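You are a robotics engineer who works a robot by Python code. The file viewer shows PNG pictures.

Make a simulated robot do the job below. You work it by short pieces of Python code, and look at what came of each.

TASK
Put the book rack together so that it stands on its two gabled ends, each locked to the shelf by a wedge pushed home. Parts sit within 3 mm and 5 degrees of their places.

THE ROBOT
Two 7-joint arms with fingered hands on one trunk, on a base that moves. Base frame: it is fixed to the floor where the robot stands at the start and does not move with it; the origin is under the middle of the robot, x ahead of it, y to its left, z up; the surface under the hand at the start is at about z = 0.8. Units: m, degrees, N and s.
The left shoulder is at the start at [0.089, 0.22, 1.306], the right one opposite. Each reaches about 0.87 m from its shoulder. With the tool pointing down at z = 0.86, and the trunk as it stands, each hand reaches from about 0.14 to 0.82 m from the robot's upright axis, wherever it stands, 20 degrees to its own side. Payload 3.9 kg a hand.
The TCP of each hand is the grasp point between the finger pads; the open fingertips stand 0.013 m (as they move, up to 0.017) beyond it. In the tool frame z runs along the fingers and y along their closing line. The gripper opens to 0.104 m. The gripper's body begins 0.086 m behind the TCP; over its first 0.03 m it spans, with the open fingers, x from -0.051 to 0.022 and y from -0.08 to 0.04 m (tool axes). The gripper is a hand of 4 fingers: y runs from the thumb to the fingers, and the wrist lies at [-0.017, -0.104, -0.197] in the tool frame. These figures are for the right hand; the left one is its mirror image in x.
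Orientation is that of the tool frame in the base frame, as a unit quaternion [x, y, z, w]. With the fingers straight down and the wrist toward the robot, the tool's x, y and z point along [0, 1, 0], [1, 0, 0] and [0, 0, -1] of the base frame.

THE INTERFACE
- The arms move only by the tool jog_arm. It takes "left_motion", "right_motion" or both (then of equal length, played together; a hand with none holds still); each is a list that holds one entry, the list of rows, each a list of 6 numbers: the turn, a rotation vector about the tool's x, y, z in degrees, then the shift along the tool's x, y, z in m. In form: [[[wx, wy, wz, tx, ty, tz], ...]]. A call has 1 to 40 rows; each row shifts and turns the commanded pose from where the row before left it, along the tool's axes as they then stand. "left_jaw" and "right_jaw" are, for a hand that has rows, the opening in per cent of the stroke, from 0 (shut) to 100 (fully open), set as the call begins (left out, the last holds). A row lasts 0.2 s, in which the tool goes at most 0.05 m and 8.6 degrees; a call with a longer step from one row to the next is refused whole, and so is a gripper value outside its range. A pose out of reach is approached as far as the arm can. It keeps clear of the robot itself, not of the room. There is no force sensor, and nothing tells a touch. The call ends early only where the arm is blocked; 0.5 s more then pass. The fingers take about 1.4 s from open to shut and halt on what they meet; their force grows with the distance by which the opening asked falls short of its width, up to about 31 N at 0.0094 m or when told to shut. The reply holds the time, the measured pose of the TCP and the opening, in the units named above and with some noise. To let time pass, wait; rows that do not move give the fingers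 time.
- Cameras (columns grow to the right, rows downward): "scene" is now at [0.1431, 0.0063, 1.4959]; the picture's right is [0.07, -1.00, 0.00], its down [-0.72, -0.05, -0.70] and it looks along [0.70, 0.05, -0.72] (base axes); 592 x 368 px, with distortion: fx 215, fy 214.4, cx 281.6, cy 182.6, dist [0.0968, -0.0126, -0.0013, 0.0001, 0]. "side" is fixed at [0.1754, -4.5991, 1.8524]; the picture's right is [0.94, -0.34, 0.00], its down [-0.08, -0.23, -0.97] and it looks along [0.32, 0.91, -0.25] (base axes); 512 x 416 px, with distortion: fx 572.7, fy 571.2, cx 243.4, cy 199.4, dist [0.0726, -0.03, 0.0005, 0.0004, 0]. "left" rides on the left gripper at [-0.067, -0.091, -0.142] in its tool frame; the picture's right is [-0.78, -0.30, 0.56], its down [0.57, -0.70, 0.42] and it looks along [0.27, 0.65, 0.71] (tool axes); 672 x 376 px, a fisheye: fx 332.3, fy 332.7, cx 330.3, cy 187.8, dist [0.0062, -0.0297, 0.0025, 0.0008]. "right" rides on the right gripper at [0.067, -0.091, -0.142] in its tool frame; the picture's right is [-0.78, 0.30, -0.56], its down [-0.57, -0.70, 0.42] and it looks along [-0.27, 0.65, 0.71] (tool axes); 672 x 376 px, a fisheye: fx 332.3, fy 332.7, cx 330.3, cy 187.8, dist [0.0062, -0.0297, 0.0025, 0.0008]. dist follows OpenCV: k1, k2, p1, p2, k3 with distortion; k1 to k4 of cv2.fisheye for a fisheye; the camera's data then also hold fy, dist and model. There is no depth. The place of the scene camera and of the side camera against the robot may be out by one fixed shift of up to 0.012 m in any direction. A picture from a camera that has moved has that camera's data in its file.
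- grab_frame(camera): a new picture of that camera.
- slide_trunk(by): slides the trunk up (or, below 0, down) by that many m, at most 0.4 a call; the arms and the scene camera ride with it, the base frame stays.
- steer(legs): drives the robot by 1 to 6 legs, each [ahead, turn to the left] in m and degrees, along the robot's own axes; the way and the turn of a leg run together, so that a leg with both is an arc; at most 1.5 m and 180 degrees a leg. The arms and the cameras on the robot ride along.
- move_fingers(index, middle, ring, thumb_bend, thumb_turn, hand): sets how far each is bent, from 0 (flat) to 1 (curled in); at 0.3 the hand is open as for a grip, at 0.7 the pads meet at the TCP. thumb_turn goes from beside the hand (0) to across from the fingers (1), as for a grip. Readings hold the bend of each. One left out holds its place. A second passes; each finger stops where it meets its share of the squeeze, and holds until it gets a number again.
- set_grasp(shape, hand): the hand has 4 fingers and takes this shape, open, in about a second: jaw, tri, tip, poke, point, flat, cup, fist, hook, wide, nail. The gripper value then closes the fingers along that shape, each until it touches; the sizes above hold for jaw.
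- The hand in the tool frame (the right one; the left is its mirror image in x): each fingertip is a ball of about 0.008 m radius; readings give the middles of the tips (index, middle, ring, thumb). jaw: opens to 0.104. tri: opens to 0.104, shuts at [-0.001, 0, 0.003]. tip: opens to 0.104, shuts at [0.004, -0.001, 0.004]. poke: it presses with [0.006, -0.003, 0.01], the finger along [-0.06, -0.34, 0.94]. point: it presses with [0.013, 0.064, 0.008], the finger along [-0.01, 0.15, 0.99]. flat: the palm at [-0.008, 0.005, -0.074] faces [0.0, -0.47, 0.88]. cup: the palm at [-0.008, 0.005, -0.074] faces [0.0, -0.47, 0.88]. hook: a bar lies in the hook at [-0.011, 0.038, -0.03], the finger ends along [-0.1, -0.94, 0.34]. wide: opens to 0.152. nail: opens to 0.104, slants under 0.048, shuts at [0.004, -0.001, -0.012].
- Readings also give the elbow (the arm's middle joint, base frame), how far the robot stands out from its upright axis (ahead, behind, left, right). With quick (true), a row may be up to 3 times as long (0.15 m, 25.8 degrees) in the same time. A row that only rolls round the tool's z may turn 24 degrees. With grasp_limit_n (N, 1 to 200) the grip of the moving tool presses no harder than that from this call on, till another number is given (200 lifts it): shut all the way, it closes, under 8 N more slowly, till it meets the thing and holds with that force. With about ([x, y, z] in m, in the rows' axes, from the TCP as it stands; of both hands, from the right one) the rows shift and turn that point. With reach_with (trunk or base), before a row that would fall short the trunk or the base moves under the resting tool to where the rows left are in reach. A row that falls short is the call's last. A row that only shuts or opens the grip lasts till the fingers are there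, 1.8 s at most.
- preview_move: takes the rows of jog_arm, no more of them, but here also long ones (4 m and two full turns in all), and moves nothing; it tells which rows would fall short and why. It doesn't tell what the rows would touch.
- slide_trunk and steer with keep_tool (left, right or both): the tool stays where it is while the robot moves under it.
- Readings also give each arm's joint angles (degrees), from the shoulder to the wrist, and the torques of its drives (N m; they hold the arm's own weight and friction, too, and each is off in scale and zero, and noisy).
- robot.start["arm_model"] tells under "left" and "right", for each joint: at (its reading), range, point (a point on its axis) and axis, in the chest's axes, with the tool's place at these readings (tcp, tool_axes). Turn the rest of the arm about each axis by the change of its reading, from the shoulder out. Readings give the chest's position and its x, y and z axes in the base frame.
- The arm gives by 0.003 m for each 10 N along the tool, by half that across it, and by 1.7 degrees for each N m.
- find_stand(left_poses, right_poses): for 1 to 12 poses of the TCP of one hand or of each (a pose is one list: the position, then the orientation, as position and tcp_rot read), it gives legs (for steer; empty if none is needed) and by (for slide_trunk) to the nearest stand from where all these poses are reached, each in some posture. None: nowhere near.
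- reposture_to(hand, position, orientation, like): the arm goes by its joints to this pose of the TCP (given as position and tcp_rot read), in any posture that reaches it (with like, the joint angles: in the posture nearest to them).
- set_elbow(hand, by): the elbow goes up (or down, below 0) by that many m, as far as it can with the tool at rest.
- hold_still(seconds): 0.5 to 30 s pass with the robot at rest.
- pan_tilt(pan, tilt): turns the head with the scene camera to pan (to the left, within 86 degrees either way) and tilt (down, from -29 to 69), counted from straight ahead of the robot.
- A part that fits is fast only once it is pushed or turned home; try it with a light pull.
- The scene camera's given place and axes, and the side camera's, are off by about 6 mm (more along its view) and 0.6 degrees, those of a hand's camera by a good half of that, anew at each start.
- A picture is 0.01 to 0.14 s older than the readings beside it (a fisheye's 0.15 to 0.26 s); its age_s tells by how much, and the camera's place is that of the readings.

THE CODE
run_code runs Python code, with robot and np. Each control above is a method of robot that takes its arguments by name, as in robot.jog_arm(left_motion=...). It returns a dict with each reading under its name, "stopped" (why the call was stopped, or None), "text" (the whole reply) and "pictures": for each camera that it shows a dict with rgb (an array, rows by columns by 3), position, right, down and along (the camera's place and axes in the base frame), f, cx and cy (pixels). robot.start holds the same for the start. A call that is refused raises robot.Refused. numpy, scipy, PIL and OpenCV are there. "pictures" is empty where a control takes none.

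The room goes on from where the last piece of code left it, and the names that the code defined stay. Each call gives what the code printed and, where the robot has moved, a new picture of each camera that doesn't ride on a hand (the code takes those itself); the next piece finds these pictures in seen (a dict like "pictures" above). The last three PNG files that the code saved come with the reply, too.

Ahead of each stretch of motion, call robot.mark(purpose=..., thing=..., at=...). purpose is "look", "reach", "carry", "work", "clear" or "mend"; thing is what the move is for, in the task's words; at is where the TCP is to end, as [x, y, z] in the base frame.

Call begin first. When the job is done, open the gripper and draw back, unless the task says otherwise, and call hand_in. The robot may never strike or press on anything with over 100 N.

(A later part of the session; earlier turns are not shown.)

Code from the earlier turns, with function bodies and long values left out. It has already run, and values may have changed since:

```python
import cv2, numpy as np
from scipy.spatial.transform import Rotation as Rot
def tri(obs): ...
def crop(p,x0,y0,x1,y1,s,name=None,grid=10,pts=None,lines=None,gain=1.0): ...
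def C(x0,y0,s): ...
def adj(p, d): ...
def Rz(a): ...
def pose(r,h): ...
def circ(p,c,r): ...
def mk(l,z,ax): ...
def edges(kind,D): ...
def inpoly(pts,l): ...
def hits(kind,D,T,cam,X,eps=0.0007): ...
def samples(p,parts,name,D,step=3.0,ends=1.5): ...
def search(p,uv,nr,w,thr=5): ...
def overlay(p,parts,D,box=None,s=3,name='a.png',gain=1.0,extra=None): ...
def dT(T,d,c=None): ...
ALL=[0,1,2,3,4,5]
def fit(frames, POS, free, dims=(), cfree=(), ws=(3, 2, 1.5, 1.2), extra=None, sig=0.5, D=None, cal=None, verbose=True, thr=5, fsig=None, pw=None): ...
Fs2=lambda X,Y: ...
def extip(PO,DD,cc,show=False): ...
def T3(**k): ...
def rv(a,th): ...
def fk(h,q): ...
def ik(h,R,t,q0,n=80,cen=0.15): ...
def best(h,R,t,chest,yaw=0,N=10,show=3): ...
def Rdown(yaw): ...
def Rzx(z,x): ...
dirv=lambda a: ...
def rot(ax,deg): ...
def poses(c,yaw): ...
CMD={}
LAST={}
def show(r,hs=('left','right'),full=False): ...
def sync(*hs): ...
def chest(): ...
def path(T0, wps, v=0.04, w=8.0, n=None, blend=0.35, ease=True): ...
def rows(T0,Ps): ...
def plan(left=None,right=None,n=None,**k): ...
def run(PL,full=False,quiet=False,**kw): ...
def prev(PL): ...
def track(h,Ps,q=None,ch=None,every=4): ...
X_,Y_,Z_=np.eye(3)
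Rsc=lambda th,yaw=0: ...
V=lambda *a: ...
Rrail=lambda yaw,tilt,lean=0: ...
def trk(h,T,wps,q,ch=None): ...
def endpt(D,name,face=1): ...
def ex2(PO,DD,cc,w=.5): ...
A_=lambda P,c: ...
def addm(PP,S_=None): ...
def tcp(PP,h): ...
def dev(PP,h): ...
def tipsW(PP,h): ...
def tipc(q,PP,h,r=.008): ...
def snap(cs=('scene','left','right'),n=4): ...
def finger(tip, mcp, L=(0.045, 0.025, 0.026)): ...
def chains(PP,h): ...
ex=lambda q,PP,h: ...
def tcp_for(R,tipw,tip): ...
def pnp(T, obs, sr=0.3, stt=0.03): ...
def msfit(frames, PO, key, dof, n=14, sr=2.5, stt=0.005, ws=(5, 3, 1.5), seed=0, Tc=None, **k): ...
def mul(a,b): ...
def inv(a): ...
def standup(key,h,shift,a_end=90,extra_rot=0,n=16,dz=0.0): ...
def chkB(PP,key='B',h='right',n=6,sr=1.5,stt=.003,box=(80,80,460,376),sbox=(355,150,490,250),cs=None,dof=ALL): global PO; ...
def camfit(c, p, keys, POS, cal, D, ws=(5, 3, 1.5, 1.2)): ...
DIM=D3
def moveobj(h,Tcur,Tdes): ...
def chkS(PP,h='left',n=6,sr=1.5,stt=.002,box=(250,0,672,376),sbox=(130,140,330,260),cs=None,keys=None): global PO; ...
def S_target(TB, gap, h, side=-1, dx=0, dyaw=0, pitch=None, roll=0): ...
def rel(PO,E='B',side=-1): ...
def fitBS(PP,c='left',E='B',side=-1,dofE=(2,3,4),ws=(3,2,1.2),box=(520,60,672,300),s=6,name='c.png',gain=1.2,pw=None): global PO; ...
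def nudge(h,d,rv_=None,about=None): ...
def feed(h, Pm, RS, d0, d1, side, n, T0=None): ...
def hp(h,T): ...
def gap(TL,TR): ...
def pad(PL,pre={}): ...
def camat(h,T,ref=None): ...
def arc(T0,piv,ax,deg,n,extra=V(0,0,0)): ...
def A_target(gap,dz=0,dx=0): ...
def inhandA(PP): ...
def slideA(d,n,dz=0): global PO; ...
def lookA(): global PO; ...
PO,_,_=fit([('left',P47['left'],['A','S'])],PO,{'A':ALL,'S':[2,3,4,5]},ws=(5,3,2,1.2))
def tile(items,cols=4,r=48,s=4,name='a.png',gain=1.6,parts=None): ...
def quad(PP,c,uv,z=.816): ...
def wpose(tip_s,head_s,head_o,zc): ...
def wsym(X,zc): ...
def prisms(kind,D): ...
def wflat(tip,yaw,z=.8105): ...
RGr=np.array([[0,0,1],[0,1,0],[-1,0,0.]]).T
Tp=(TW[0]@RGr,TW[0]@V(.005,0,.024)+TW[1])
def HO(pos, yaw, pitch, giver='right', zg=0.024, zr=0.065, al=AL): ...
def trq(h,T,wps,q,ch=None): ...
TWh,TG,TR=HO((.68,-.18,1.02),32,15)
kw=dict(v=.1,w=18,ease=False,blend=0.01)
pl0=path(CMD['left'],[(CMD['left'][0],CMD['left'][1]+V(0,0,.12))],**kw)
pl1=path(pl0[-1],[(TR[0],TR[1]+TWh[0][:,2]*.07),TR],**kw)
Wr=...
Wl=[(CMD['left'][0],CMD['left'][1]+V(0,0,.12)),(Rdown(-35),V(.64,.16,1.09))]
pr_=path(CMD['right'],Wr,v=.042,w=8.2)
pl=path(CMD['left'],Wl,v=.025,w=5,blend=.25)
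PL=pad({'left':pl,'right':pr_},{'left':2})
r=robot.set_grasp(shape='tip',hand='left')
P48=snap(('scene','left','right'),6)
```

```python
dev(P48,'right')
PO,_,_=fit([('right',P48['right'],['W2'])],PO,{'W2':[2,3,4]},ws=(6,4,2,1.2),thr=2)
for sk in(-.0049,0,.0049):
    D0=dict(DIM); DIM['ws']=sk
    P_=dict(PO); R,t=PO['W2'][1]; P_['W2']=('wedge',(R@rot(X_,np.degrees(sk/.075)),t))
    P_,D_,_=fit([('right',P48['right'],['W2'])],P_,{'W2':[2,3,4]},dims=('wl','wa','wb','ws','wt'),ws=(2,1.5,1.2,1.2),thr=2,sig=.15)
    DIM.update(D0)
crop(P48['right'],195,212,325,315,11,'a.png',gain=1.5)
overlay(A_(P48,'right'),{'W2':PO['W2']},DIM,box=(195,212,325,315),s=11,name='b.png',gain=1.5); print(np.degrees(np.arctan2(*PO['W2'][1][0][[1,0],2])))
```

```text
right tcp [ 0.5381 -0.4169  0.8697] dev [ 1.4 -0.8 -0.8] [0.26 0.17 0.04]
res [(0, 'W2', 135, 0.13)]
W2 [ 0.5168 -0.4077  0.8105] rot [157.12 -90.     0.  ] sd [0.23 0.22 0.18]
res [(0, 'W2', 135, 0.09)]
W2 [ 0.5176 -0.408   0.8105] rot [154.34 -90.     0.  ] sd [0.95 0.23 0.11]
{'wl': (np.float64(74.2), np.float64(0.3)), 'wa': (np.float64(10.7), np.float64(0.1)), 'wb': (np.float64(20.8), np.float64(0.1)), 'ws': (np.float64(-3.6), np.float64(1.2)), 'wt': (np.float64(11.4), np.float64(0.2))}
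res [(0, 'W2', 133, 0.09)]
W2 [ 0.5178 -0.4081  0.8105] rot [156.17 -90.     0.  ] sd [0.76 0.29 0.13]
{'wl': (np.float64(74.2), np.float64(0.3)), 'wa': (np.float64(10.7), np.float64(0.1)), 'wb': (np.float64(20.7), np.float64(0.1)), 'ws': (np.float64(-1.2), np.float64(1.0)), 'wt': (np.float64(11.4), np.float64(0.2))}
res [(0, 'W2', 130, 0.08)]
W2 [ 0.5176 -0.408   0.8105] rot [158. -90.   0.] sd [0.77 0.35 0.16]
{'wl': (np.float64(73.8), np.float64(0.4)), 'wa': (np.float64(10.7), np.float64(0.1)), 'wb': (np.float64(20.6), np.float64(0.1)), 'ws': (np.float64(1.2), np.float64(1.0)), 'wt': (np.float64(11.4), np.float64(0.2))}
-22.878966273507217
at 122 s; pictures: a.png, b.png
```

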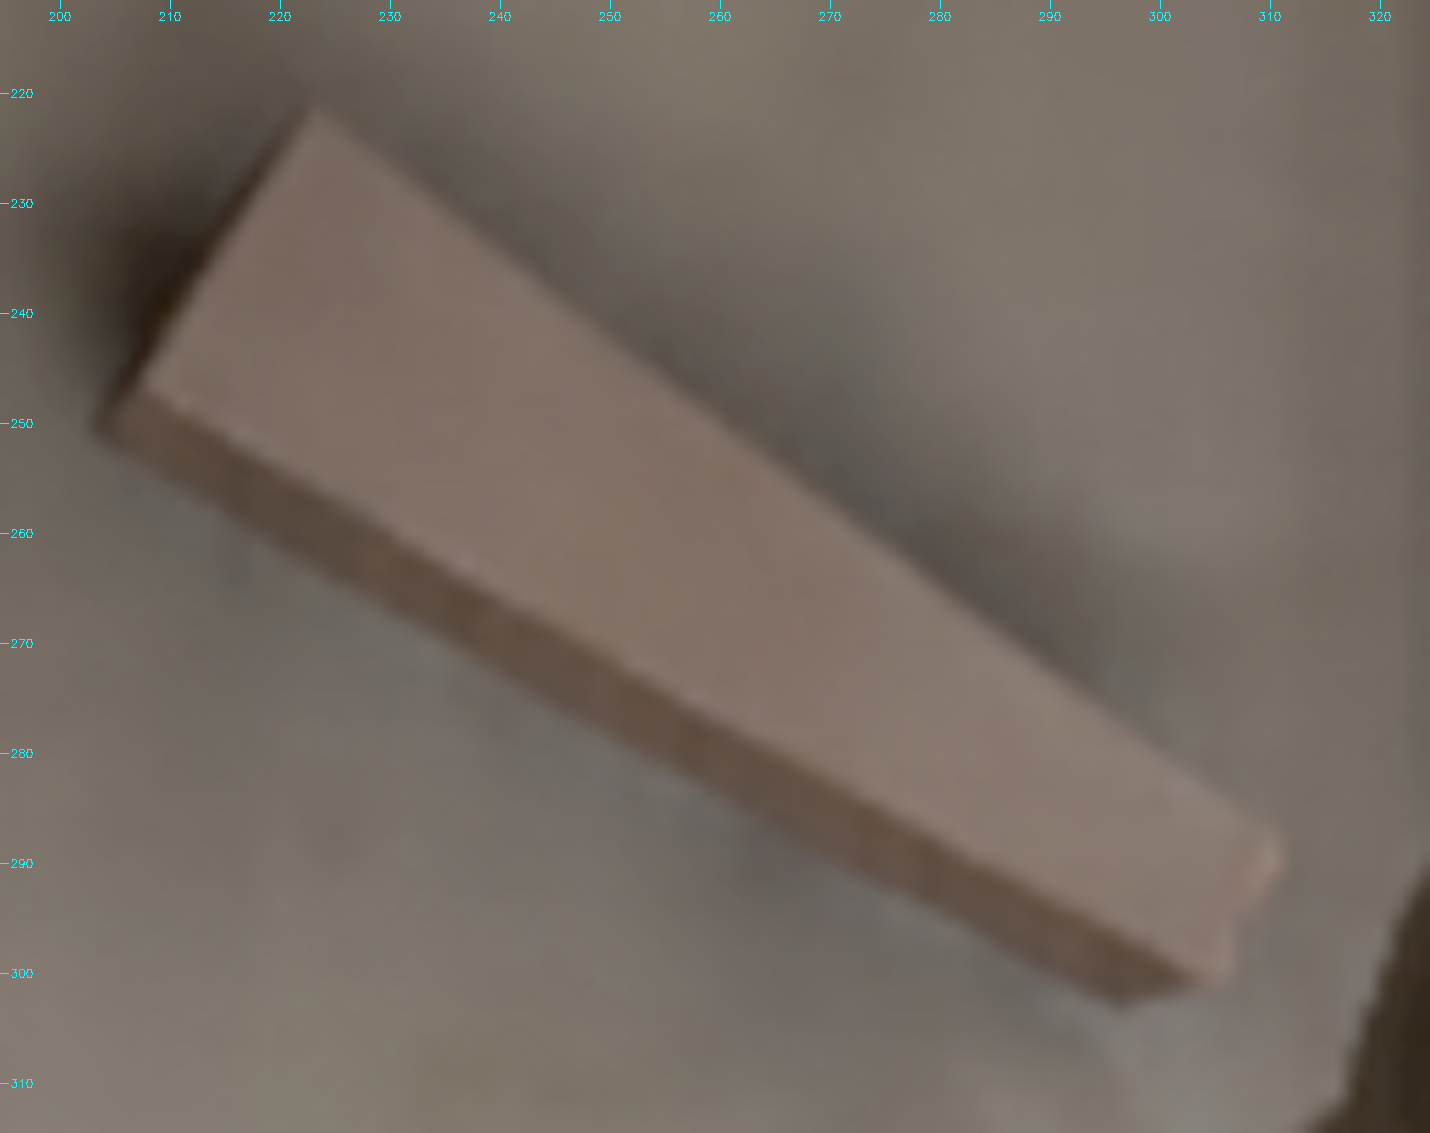

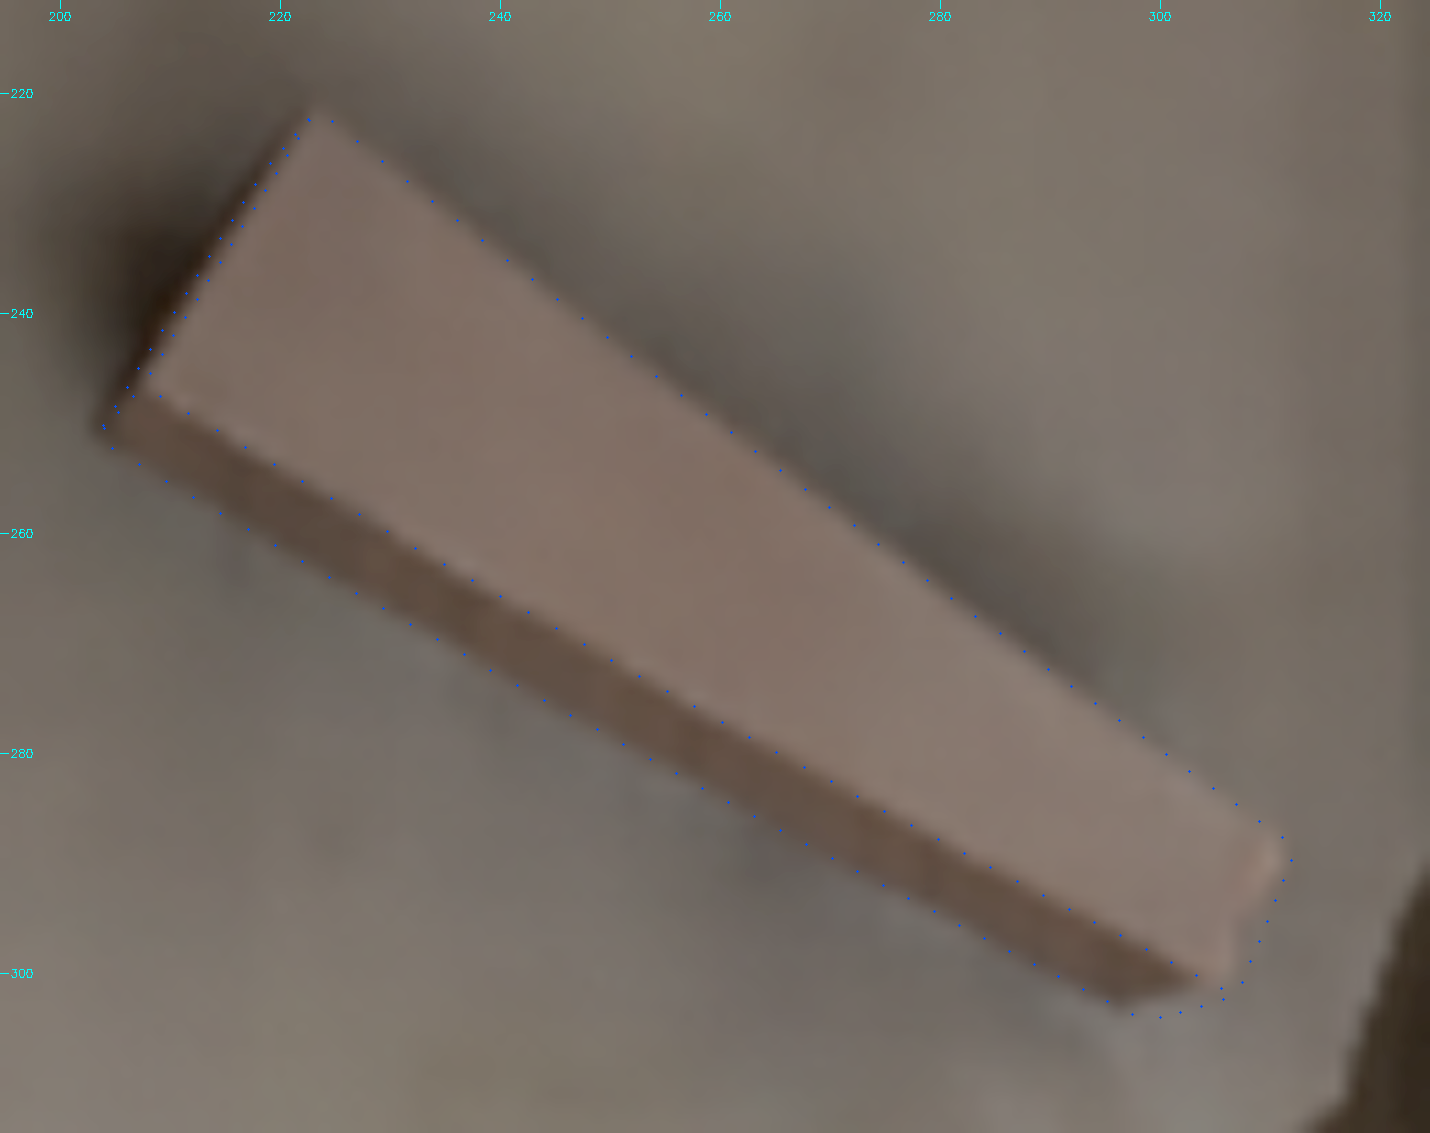

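```python
DIM.update(wl=.075,wa=.0106,wb=.0207,wt=.0114,ws=0.)
TW=PO['W2'][1]; Rp=TW[0]@RGr; pin=TW[0]@V(0,0,.026)+TW[1]
tp=pin-Rp@V(.004,-.001,0)-V(.001,-.0005,0); tp[2]=.828
r=run(plan(right=[(Rp,tp)],n=6),full=True,right_jaw=26)
r=robot.hold_still(seconds=.5) if abs(LAST['right_gripper_width']-.027)>.005 else r
show(r,['right'],True)
P49=snap(('scene','right'),6); dev(P49,'right')
PO,_,_=fit([('right',P49['right'],['W2'])],PO,{'W2':[2,3,4]},ws=(4,2,1.2),thr=2)
R,t=PO['W2'][1]; print('tips in wedge frame',(tipsW(P49,'right')-t)@R, tipsW(P49,'right'))
q=A_(P49,'right'); overlay(q,{'W2':PO['W2']},DIM,box=(200,150,420,340),s=6,name='a.png',gain=1.5,extra=tipc(q,P49,'right'))
crop(P49['scene'],400,190,510,290,9,'b.png',gain=1.3)
```

```text
t 126.2 stopped None
right [ 0.5372 -0.4189  0.8283] w 0.027  dev mm [ 1.6 -2.2  0.3] deg [0.09 0.45 0.15] 
   q [86.5, 80.2, -120.4, 116.9, 74.8, -83.2, 168.5] elb [0.3328, -0.4584, 1.2513] bend [0.72, 0.93, 0.95, 0.5, 1.0]
   tips [[0.0091, 0.0194, -0.0123], [-0.0112, -0.004, -0.046], [-0.0303, -0.0068, -0.0538], [0.001, -0.0221, -0.0127]] 
   tau [12.72, 4.36, 6.8, -0.23, -0.85, -0.63, 0.11]
t 126.2 stopped None
right [ 0.5372 -0.4189  0.8283] w 0.027  dev mm [ 1.6 -2.2  0.3] deg [0.09 0.45 0.15] 
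   q [86.5, 80.2, -120.4, 116.9, 74.8, -83.2, 168.5] elb [0.3328, -0.4584, 1.2513] bend [0.72, 0.93, 0.95, 0.5, 1.0]
   tips [[0.0091, 0.0194, -0.0123], [-0.0112, -0.004, -0.046], [-0.0303, -0.0068, -0.0538], [0.001, -0.0221, -0.0127]] 
   tau [12.72, 4.36, 6.8, -0.23, -0.85, -0.63, 0.11]
right tcp [ 0.5359 -0.4183  0.828 ] dev [ 0.3 -1.6 -0. ] [0.19 0.44 0.21]
res [(0, 'W2', 117, 0.14)]
W2 [ 0.5158 -0.4083  0.8105] rot [157.35 -90.     0.  ] sd [0.28 0.17 0.23]
tips in wedge frame [[ 0.0297  0.0209  0.0316]
 [ 0.0636 -0.0025  0.0116]
 [ 0.0715 -0.0053 -0.0075]
 [ 0.0302 -0.0206  0.0235]] [[ 0.5369 -0.4397  0.8402]
 [ 0.5275 -0.4104  0.8741]
 [ 0.511  -0.4005  0.882 ]
 [ 0.5454 -0.3983  0.8407]]
at 126 s; pictures: scene, side, a.png, b.png
```

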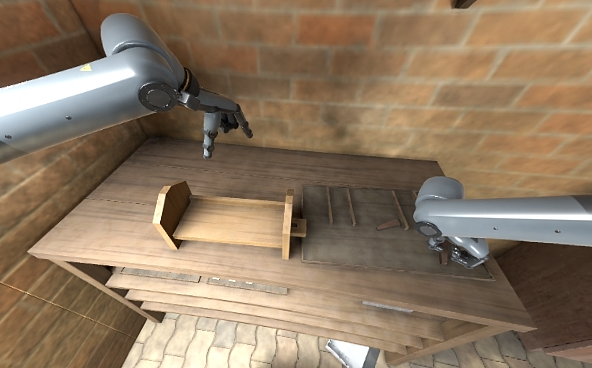

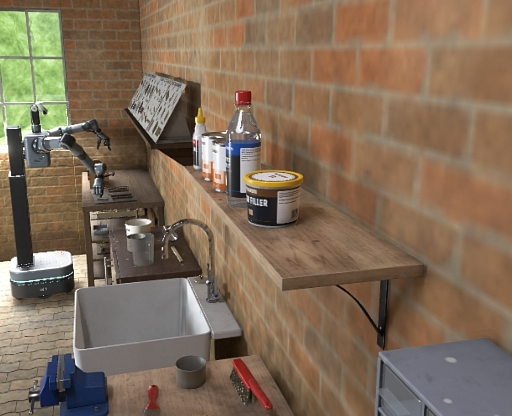

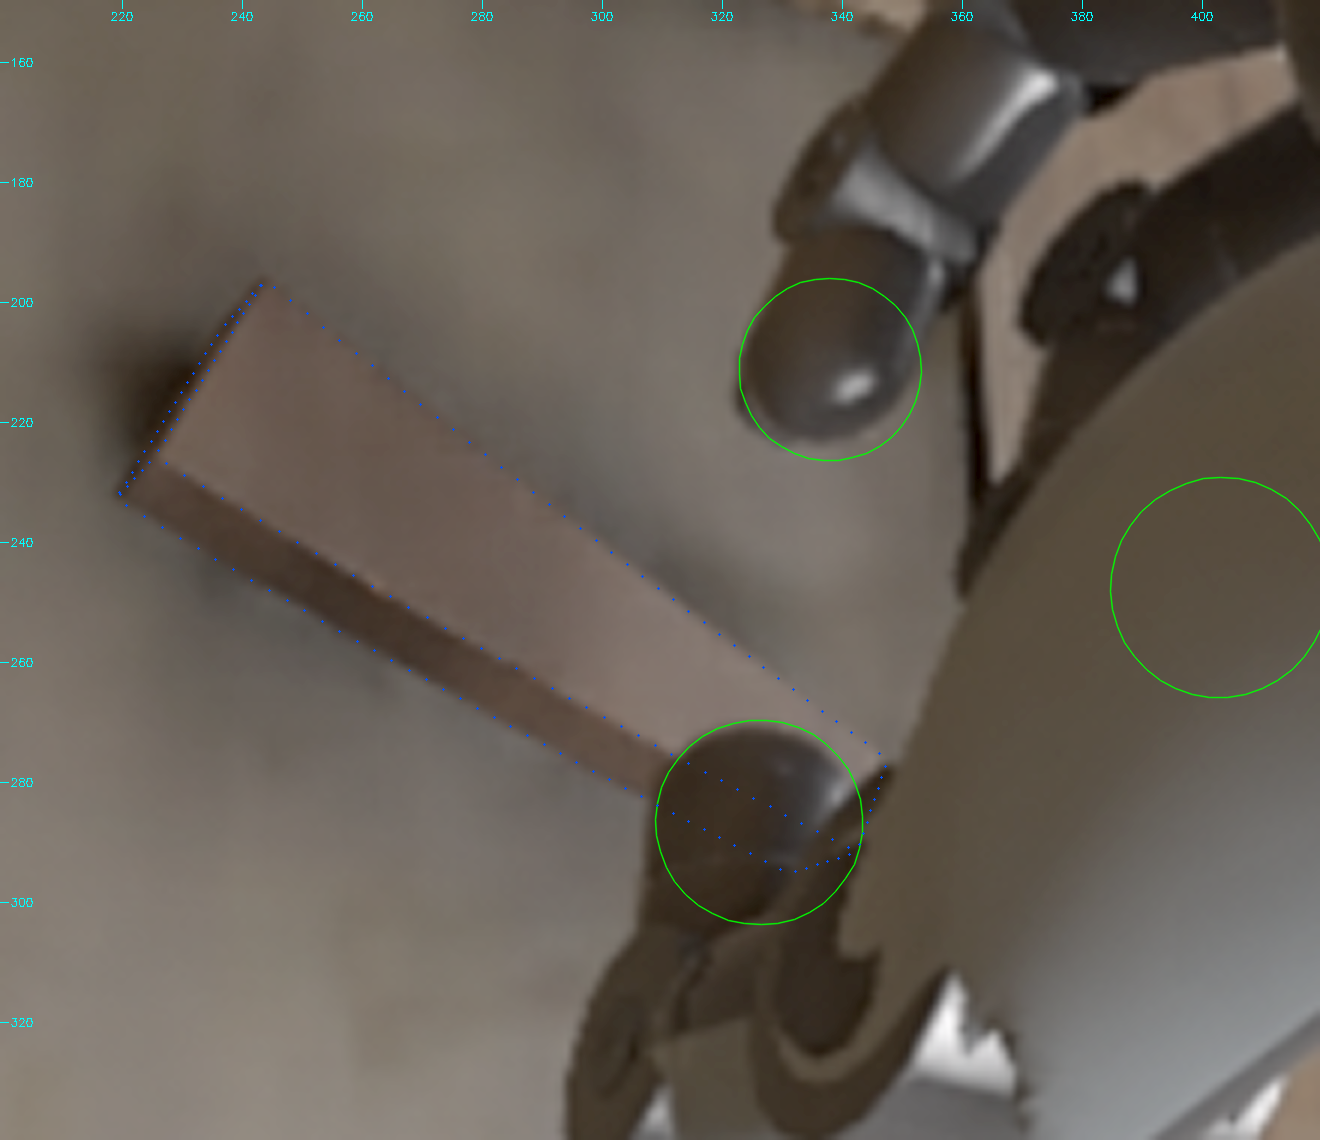

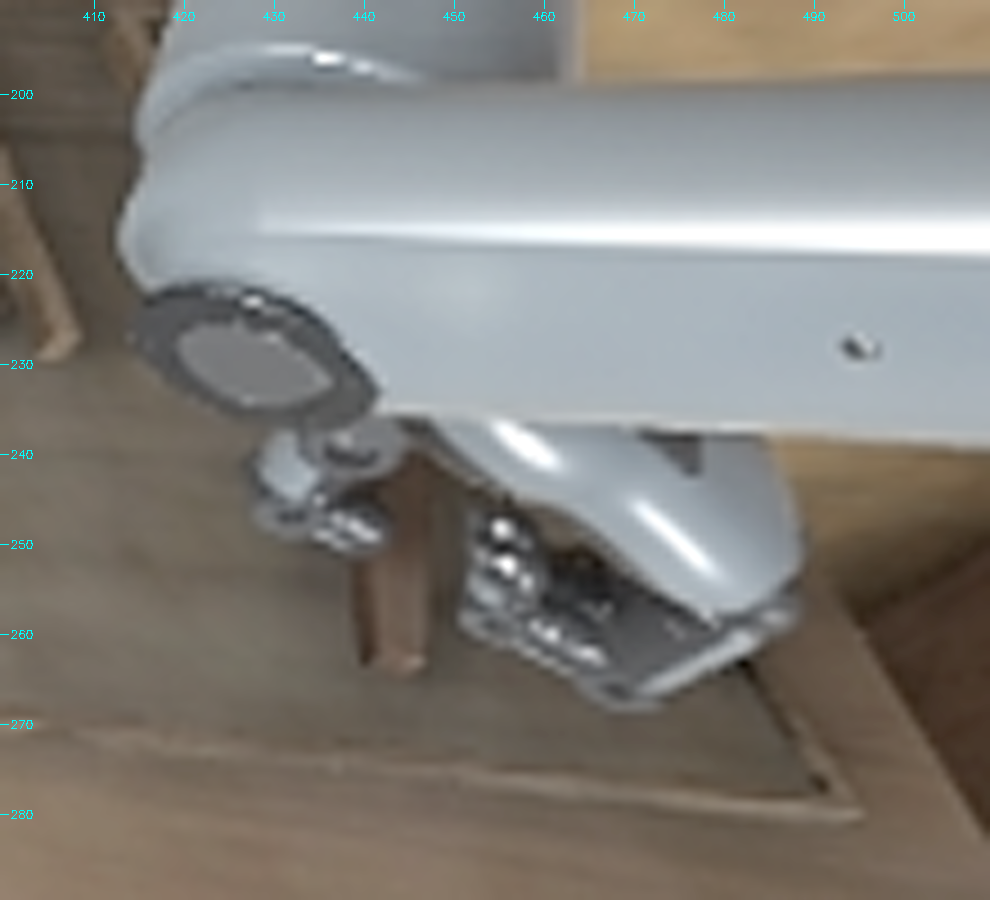

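```python
r=run(plan(right=[nudge('right',V(-.0007,0,-.027))],n=4),full=True)
r=robot.jog_arm(right_motion=[[[0]*6]],right_jaw=0,grasp_limit_n=5); show(r,['right'],True)
P50=snap(('scene','right'),6); dev(P50,'right')
PO,_,_=fit([('right',P50['right'],['W2'])],PO,{'W2':[2,3,4]},ws=(6,4,2,1.2),thr=2)
R,t=PO['W2'][1]; print('tips in wedge frame',(tipsW(P50,'right')-t)@R, tipsW(P50,'right'))
q=A_(P50,'right'); overlay(q,{'W2':PO['W2']},DIM,box=(200,150,420,340),s=6,name='a.png',gain=1.5,extra=tipc(q,P50,'right'))
crop(P50['scene'],400,190,510,290,9,'b.png',gain=1.3)
```

```text
t 127.3 stopped None
right [ 0.5361 -0.4161  0.8003] w 0.027  dev mm [ 1.2  0.6 -0.7] deg [0.18 0.31 0.15] 
   q [83.2, 77.2, -120.5, 114.3, 73.4, -80.7, 170.1] elb [0.3448, -0.4563, 1.2363] bend [0.71, 0.93, 0.95, 0.5, 1.0]
   tips [[0.009, 0.0198, -0.012], [-0.0111, -0.003, -0.0452], [-0.0303, -0.0068, -0.0538], [0.001, -0.0221, -0.0127]] 
   tau [11.59, 3.62, 6.03, -0.58, -0.7, -0.38, 0.08]
t 128.0 stopped None
right [ 0.5361 -0.416   0.8004] w 0.0158  dev mm [ 1.2  0.7 -0.6] deg [ 0.18  0.31 -0.3 ] 
   q [83.1, 77.1, -120.3, 114.2, 73.7, -80.8, 170.3] elb [0.3448, -0.4563, 1.2363] bend [0.74, 0.93, 0.95, 0.5, 1.0]
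   tips [[0.0086, 0.0118, -0.0121], [-0.0111, -0.003, -0.0452], [-0.0303, -0.0068, -0.0538], [0.0011, -0.0177, -0.0126]] 
   tau [12.24, 3.79, 6.22, -0.24, -0.71, -0.58, 0.03]
right tcp [ 0.5363 -0.4181  0.8024] dev [ 1.3 -1.4  1.4] [ 0.22  0.14 -0.37]
res [(0, 'W2', 110, 0.35)]
W2 [ 0.5163 -0.4093  0.8105] rot [157.07 -90.     0.  ] sd [0.36 0.19 0.28]
tips in wedge frame [[ 0.004   0.0122  0.0304]
 [ 0.0372 -0.0026  0.0109]
 [ 0.0458 -0.0065 -0.0082]
 [ 0.0046 -0.0173  0.0231]] [[ 0.5396 -0.4324  0.8145]
 [ 0.5274 -0.4112  0.8477]
 [ 0.5113 -0.4001  0.8563]
 [ 0.5443 -0.4023  0.8151]]
at 128 s; pictures: scene, side, a.png, b.png
```

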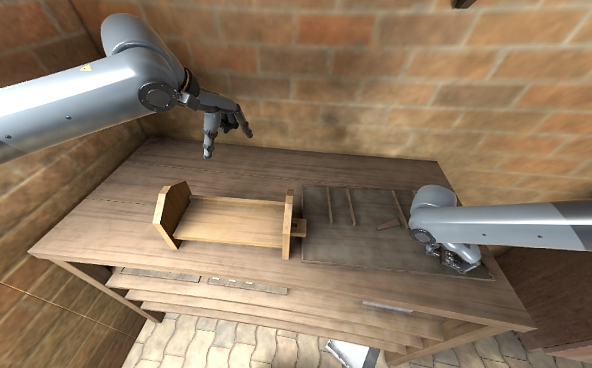

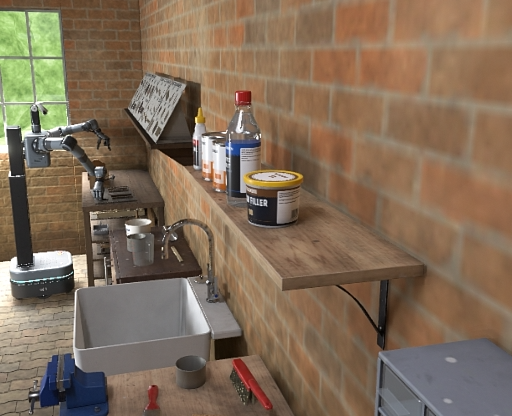

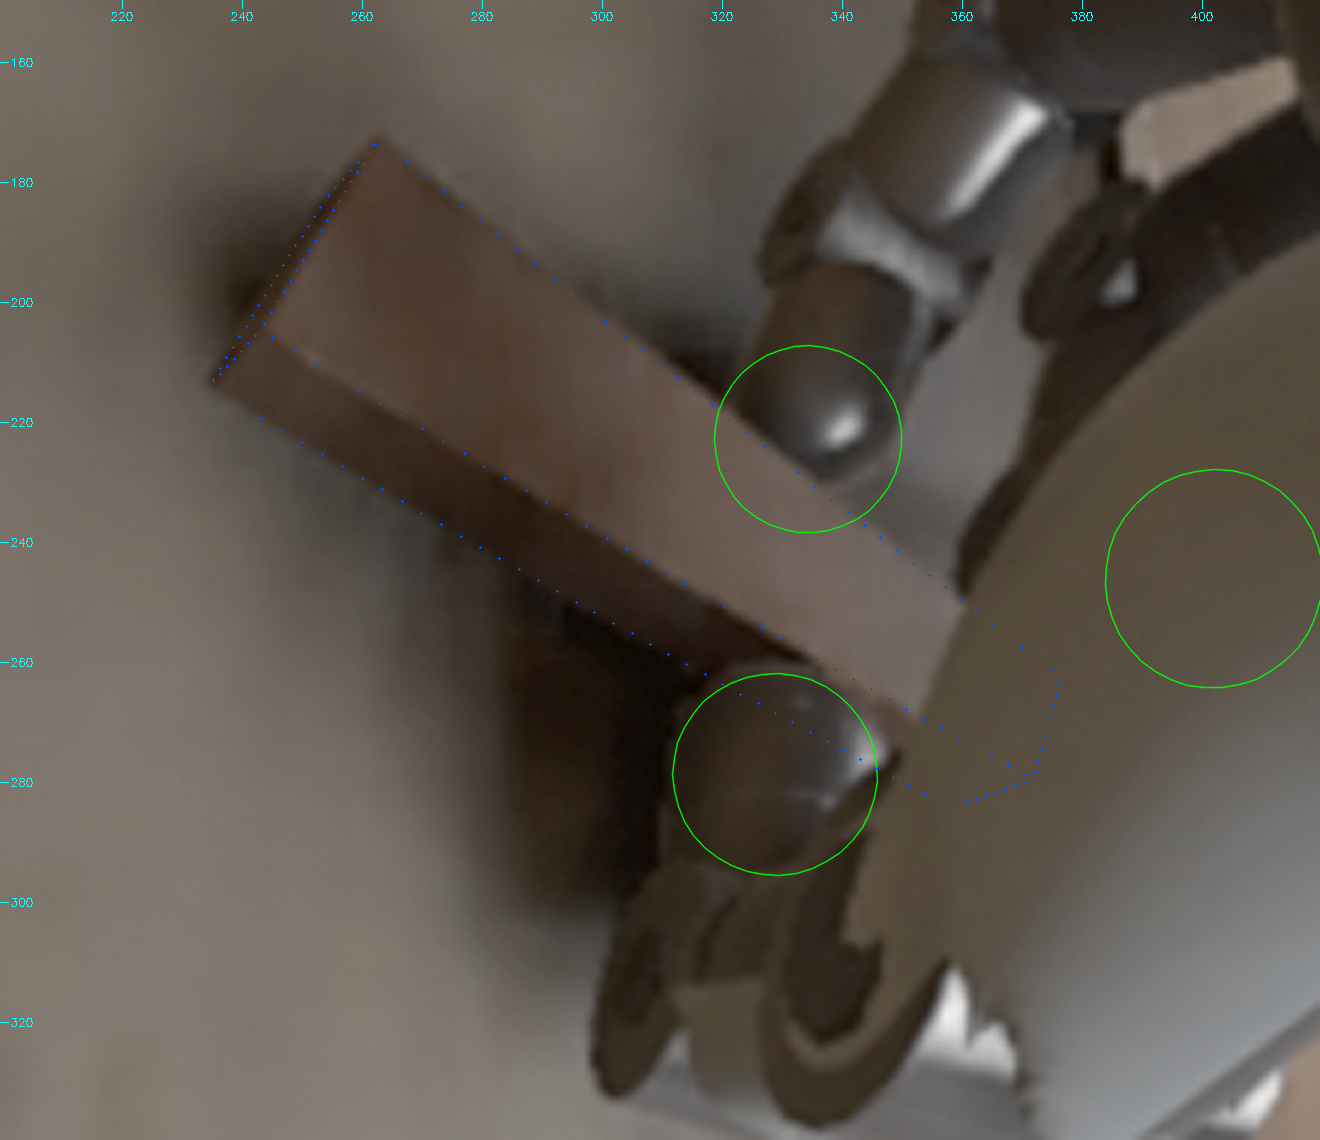

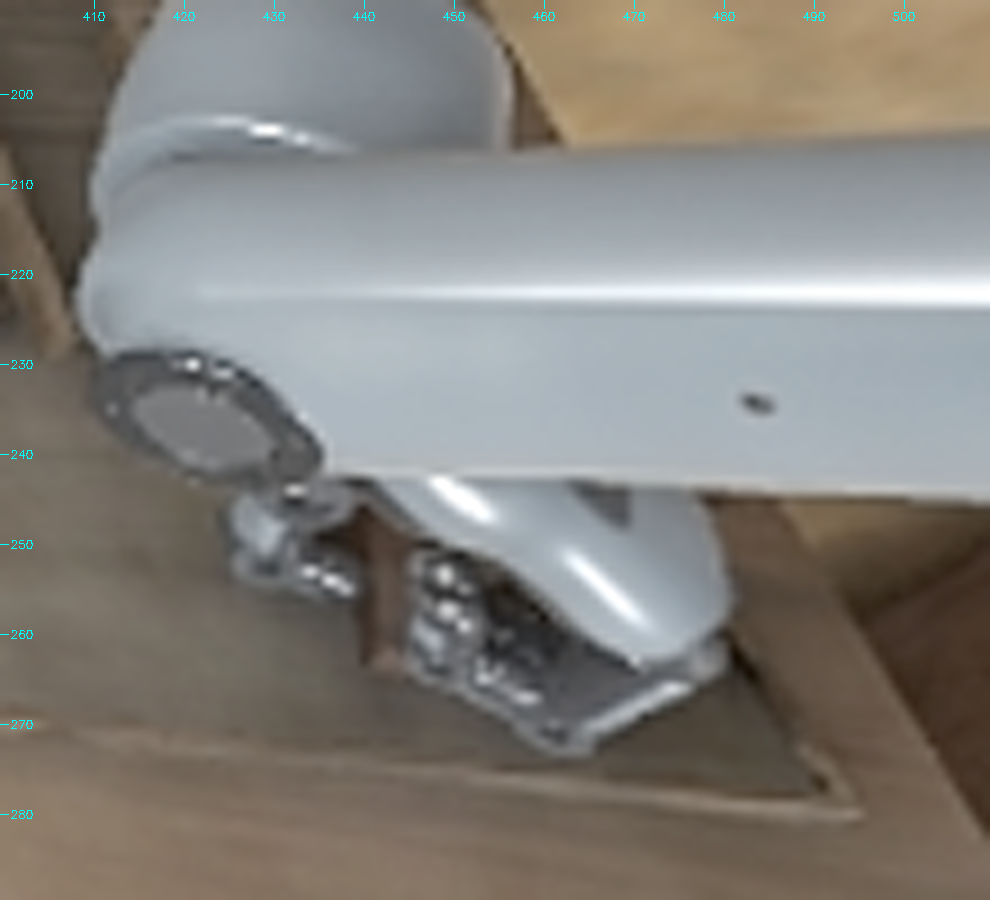

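```python
g=robot.grab_frame(camera='right'); print({k:g[k] for k in g if k.startswith('right_') and ('width' in k or 'tips' in k or 'bend' in k)})
robot.mark(purpose='carry',thing='wedge',at=list(TG[1]))
c0=CMD['right']; r=run({'right':[(c0[0],c0[1]+V(0,0,.008*i)) for i in range(1,5)]},full=True)
P51=snap(('scene','right'),6); dev(P51,'right')
PO['W2']=('wedge',(PO['W2'][1][0],PO['W2'][1][1]+V(0,0,.031)))
q=A_(P51,'right'); overlay(q,{'W2':PO['W2']},DIM,box=(200,150,420,340),s=6,name='a.png',gain=1.5,extra=tipc(q,P51,'right'))
crop(P51['scene'],400,190,510,290,9,'b.png',gain=1.3)
```

```text
{}
t 129.3 stopped None
right [ 0.5363 -0.4154  0.8334] w 0.0095  dev mm [1.4 1.3 0.4] deg [ 0.16  0.2  -0.3 ] 
   q [86.0, 81.0, -119.0, 117.5, 75.0, -84.3, 168.6] elb [0.3307, -0.4633, 1.2495] bend [0.74, 0.99, 1.0, 0.5, 1.0]
   tips [[0.0079, 0.0091, -0.0112], [-0.0106, -0.0034, -0.0553], [-0.0302, -0.0066, -0.0623], [-0.0001, -0.0165, -0.0142]] 
   tau [12.14, 3.52, 6.69, -0.88, -0.81, -0.68, 0.12]
right tcp [ 0.5364 -0.4176  0.8328] dev [ 1.5 -0.9 -0.2] [ 0.18  0.1  -0.32]
at 129 s; pictures: scene, side, a.png, b.png
```

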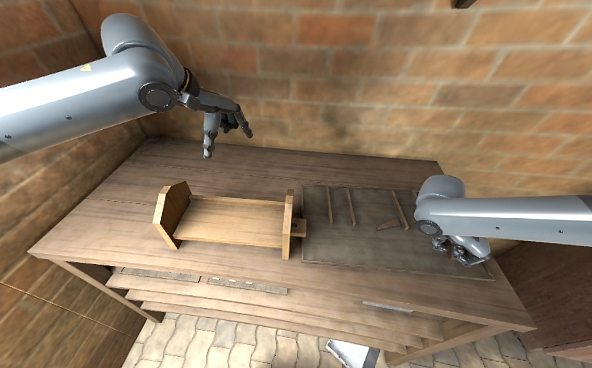

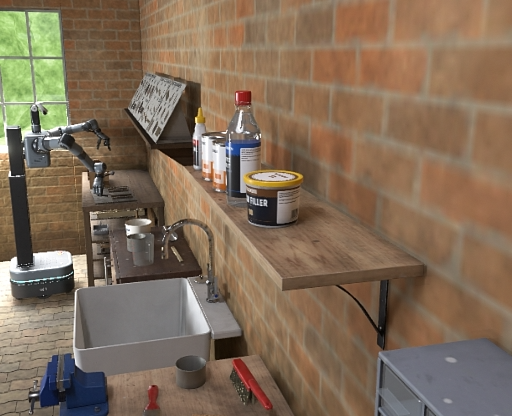

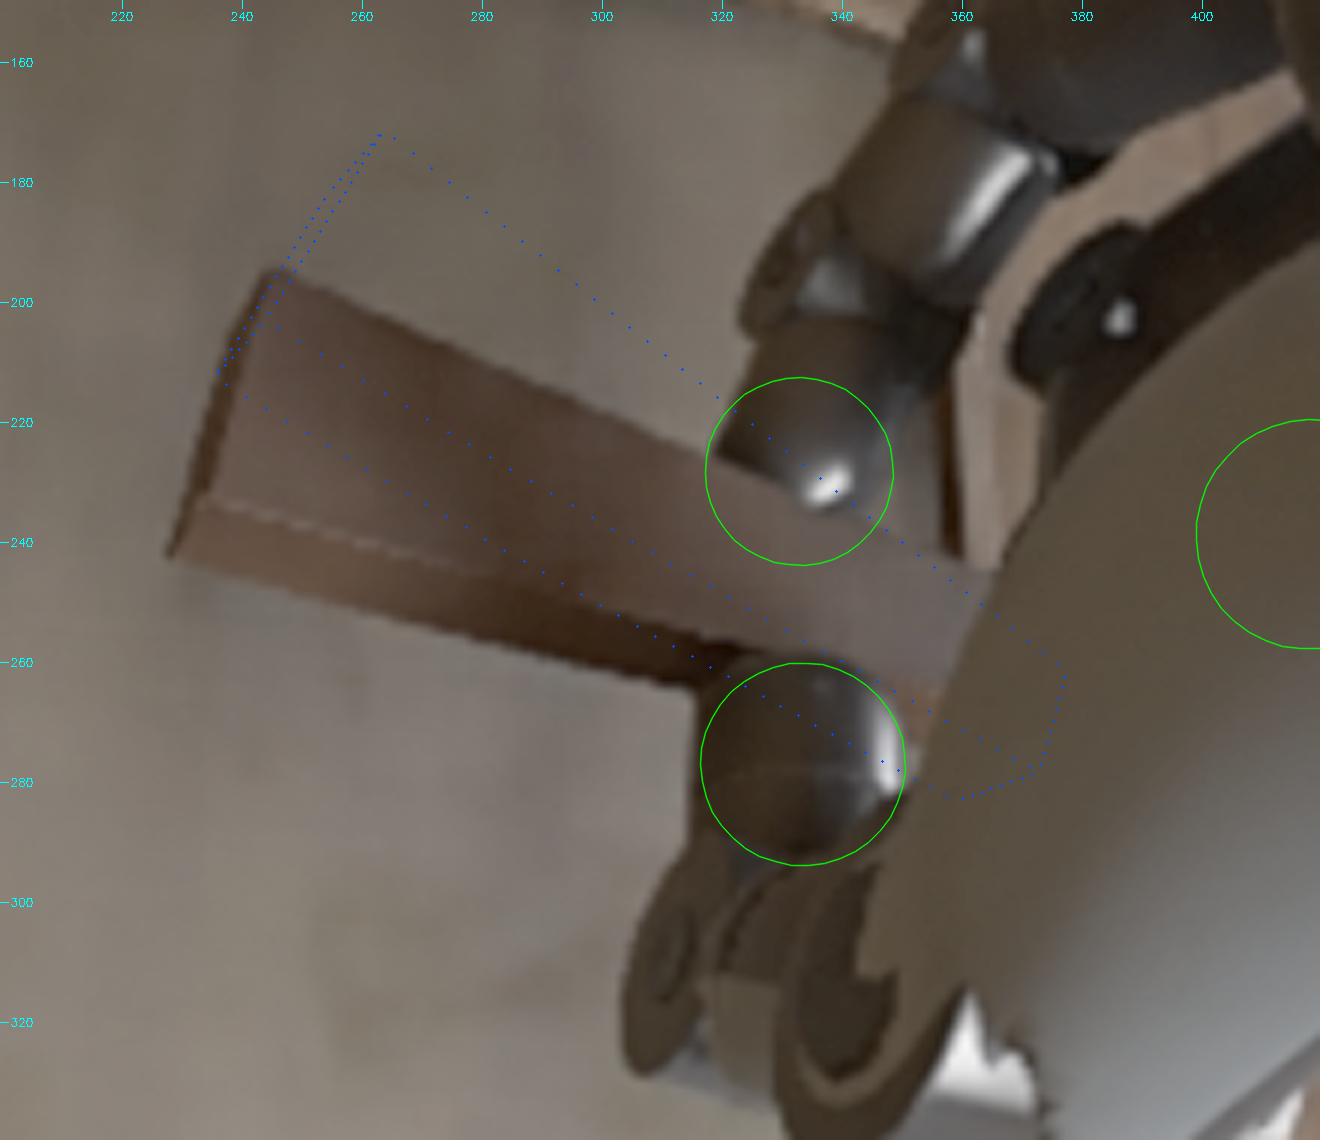

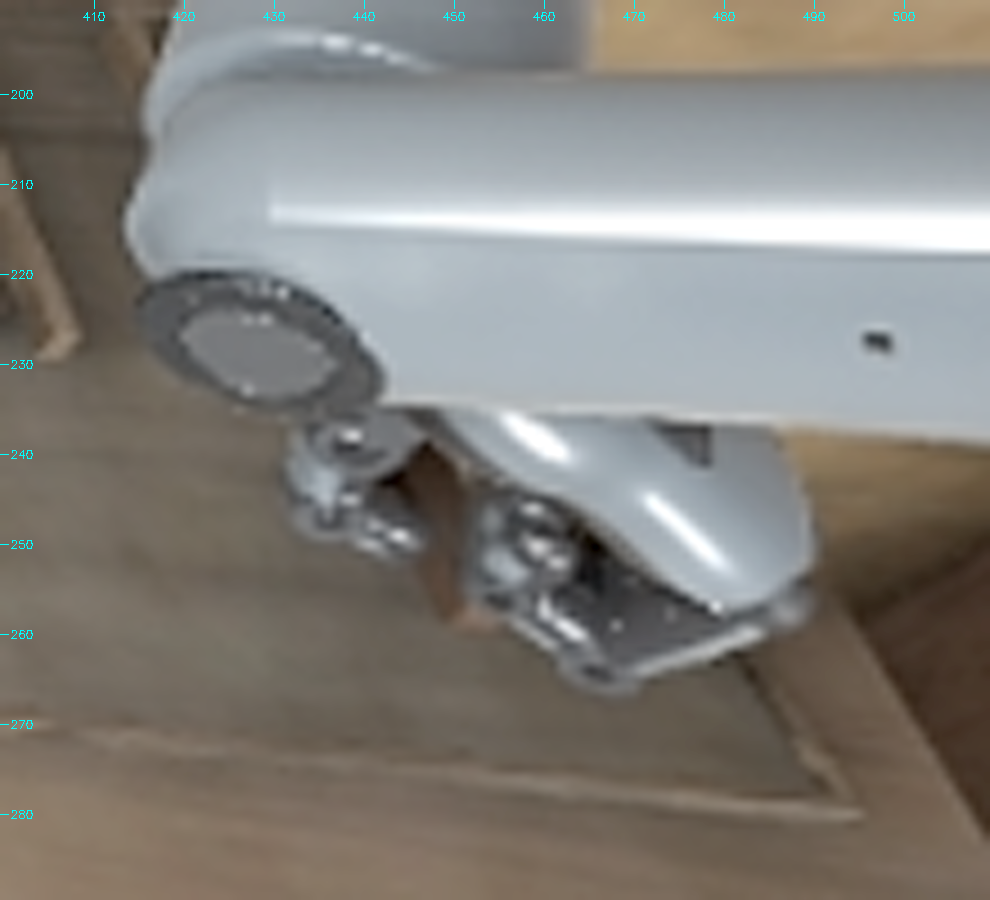

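```python
def fitW(PP,key,cs,T0=None,n=10,sr=4,stt=.002,zc=.03,ws=(5,3,1.5)):
    global PO
    if T0 is not None: PO[key]=('wedge',T0)
    R,t=PO[key][1]
    PO=msfit([(c,PP[c],[key]) for c in cs],PO,key,ALL,n=n,sr=sr,stt=stt,ws=ws,Tc=R@V(0,0,zc)+t,thr=2)
    return PO[key][1]
R,t=PO['W2'][1]; c=R@V(0,0,.027)+t; G=rot(Z_,17)
T0=(G@R,c+G@(t-c))
q=A_(P51,'right')
TW=fitW(P51,'W2',('right',),T0)
TW_R=mul(inv(tcp(P51,'right')),TW); print('in tool: axes',TW_R[0].round(3),TW_R[1],'rel rot',Rot.from_matrix(TW_R[0]@RGr).as_rotvec(degrees=True).round(1))
print('tips in wedge frame',(tipsW(P51,'right')-TW[1])@TW[0])
overlay(q,{'W2':PO['W2']},DIM,box=(210,170,390,300),s=8,name='a.png',gain=1.6,extra=tipc(q,P51,'right'))
overlay(A_(P51,'scene'),{'W2':PO['W2']},DIM,box=(420,220,490,280),s=12,name='b.png',gain=1.6)
```

```text
score 85.9
res [(0, 'W2', 115, 0.15)]
W2 [ 0.5161 -0.4131  0.845 ] rot [-148.56  -85.23  -40.23] sd [0.96 0.79 0.45 0.28 0.54 1.06]
in tool: axes [[ 0.077  0.247  0.966]
 [ 0.022  0.968 -0.25 ]
 [-0.997  0.041  0.069]] [-0.0205  0.0039 -0.0121] rel rot [  1.8  -4.2 -14.4]
tips in wedge frame [[ 0.0014  0.0121  0.0262]
 [ 0.0437 -0.0064  0.0084]
 [ 0.0491 -0.0146 -0.0102]
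 [ 0.0032 -0.0148  0.0247]]
at 129 s; pictures: a.png, b.png
```

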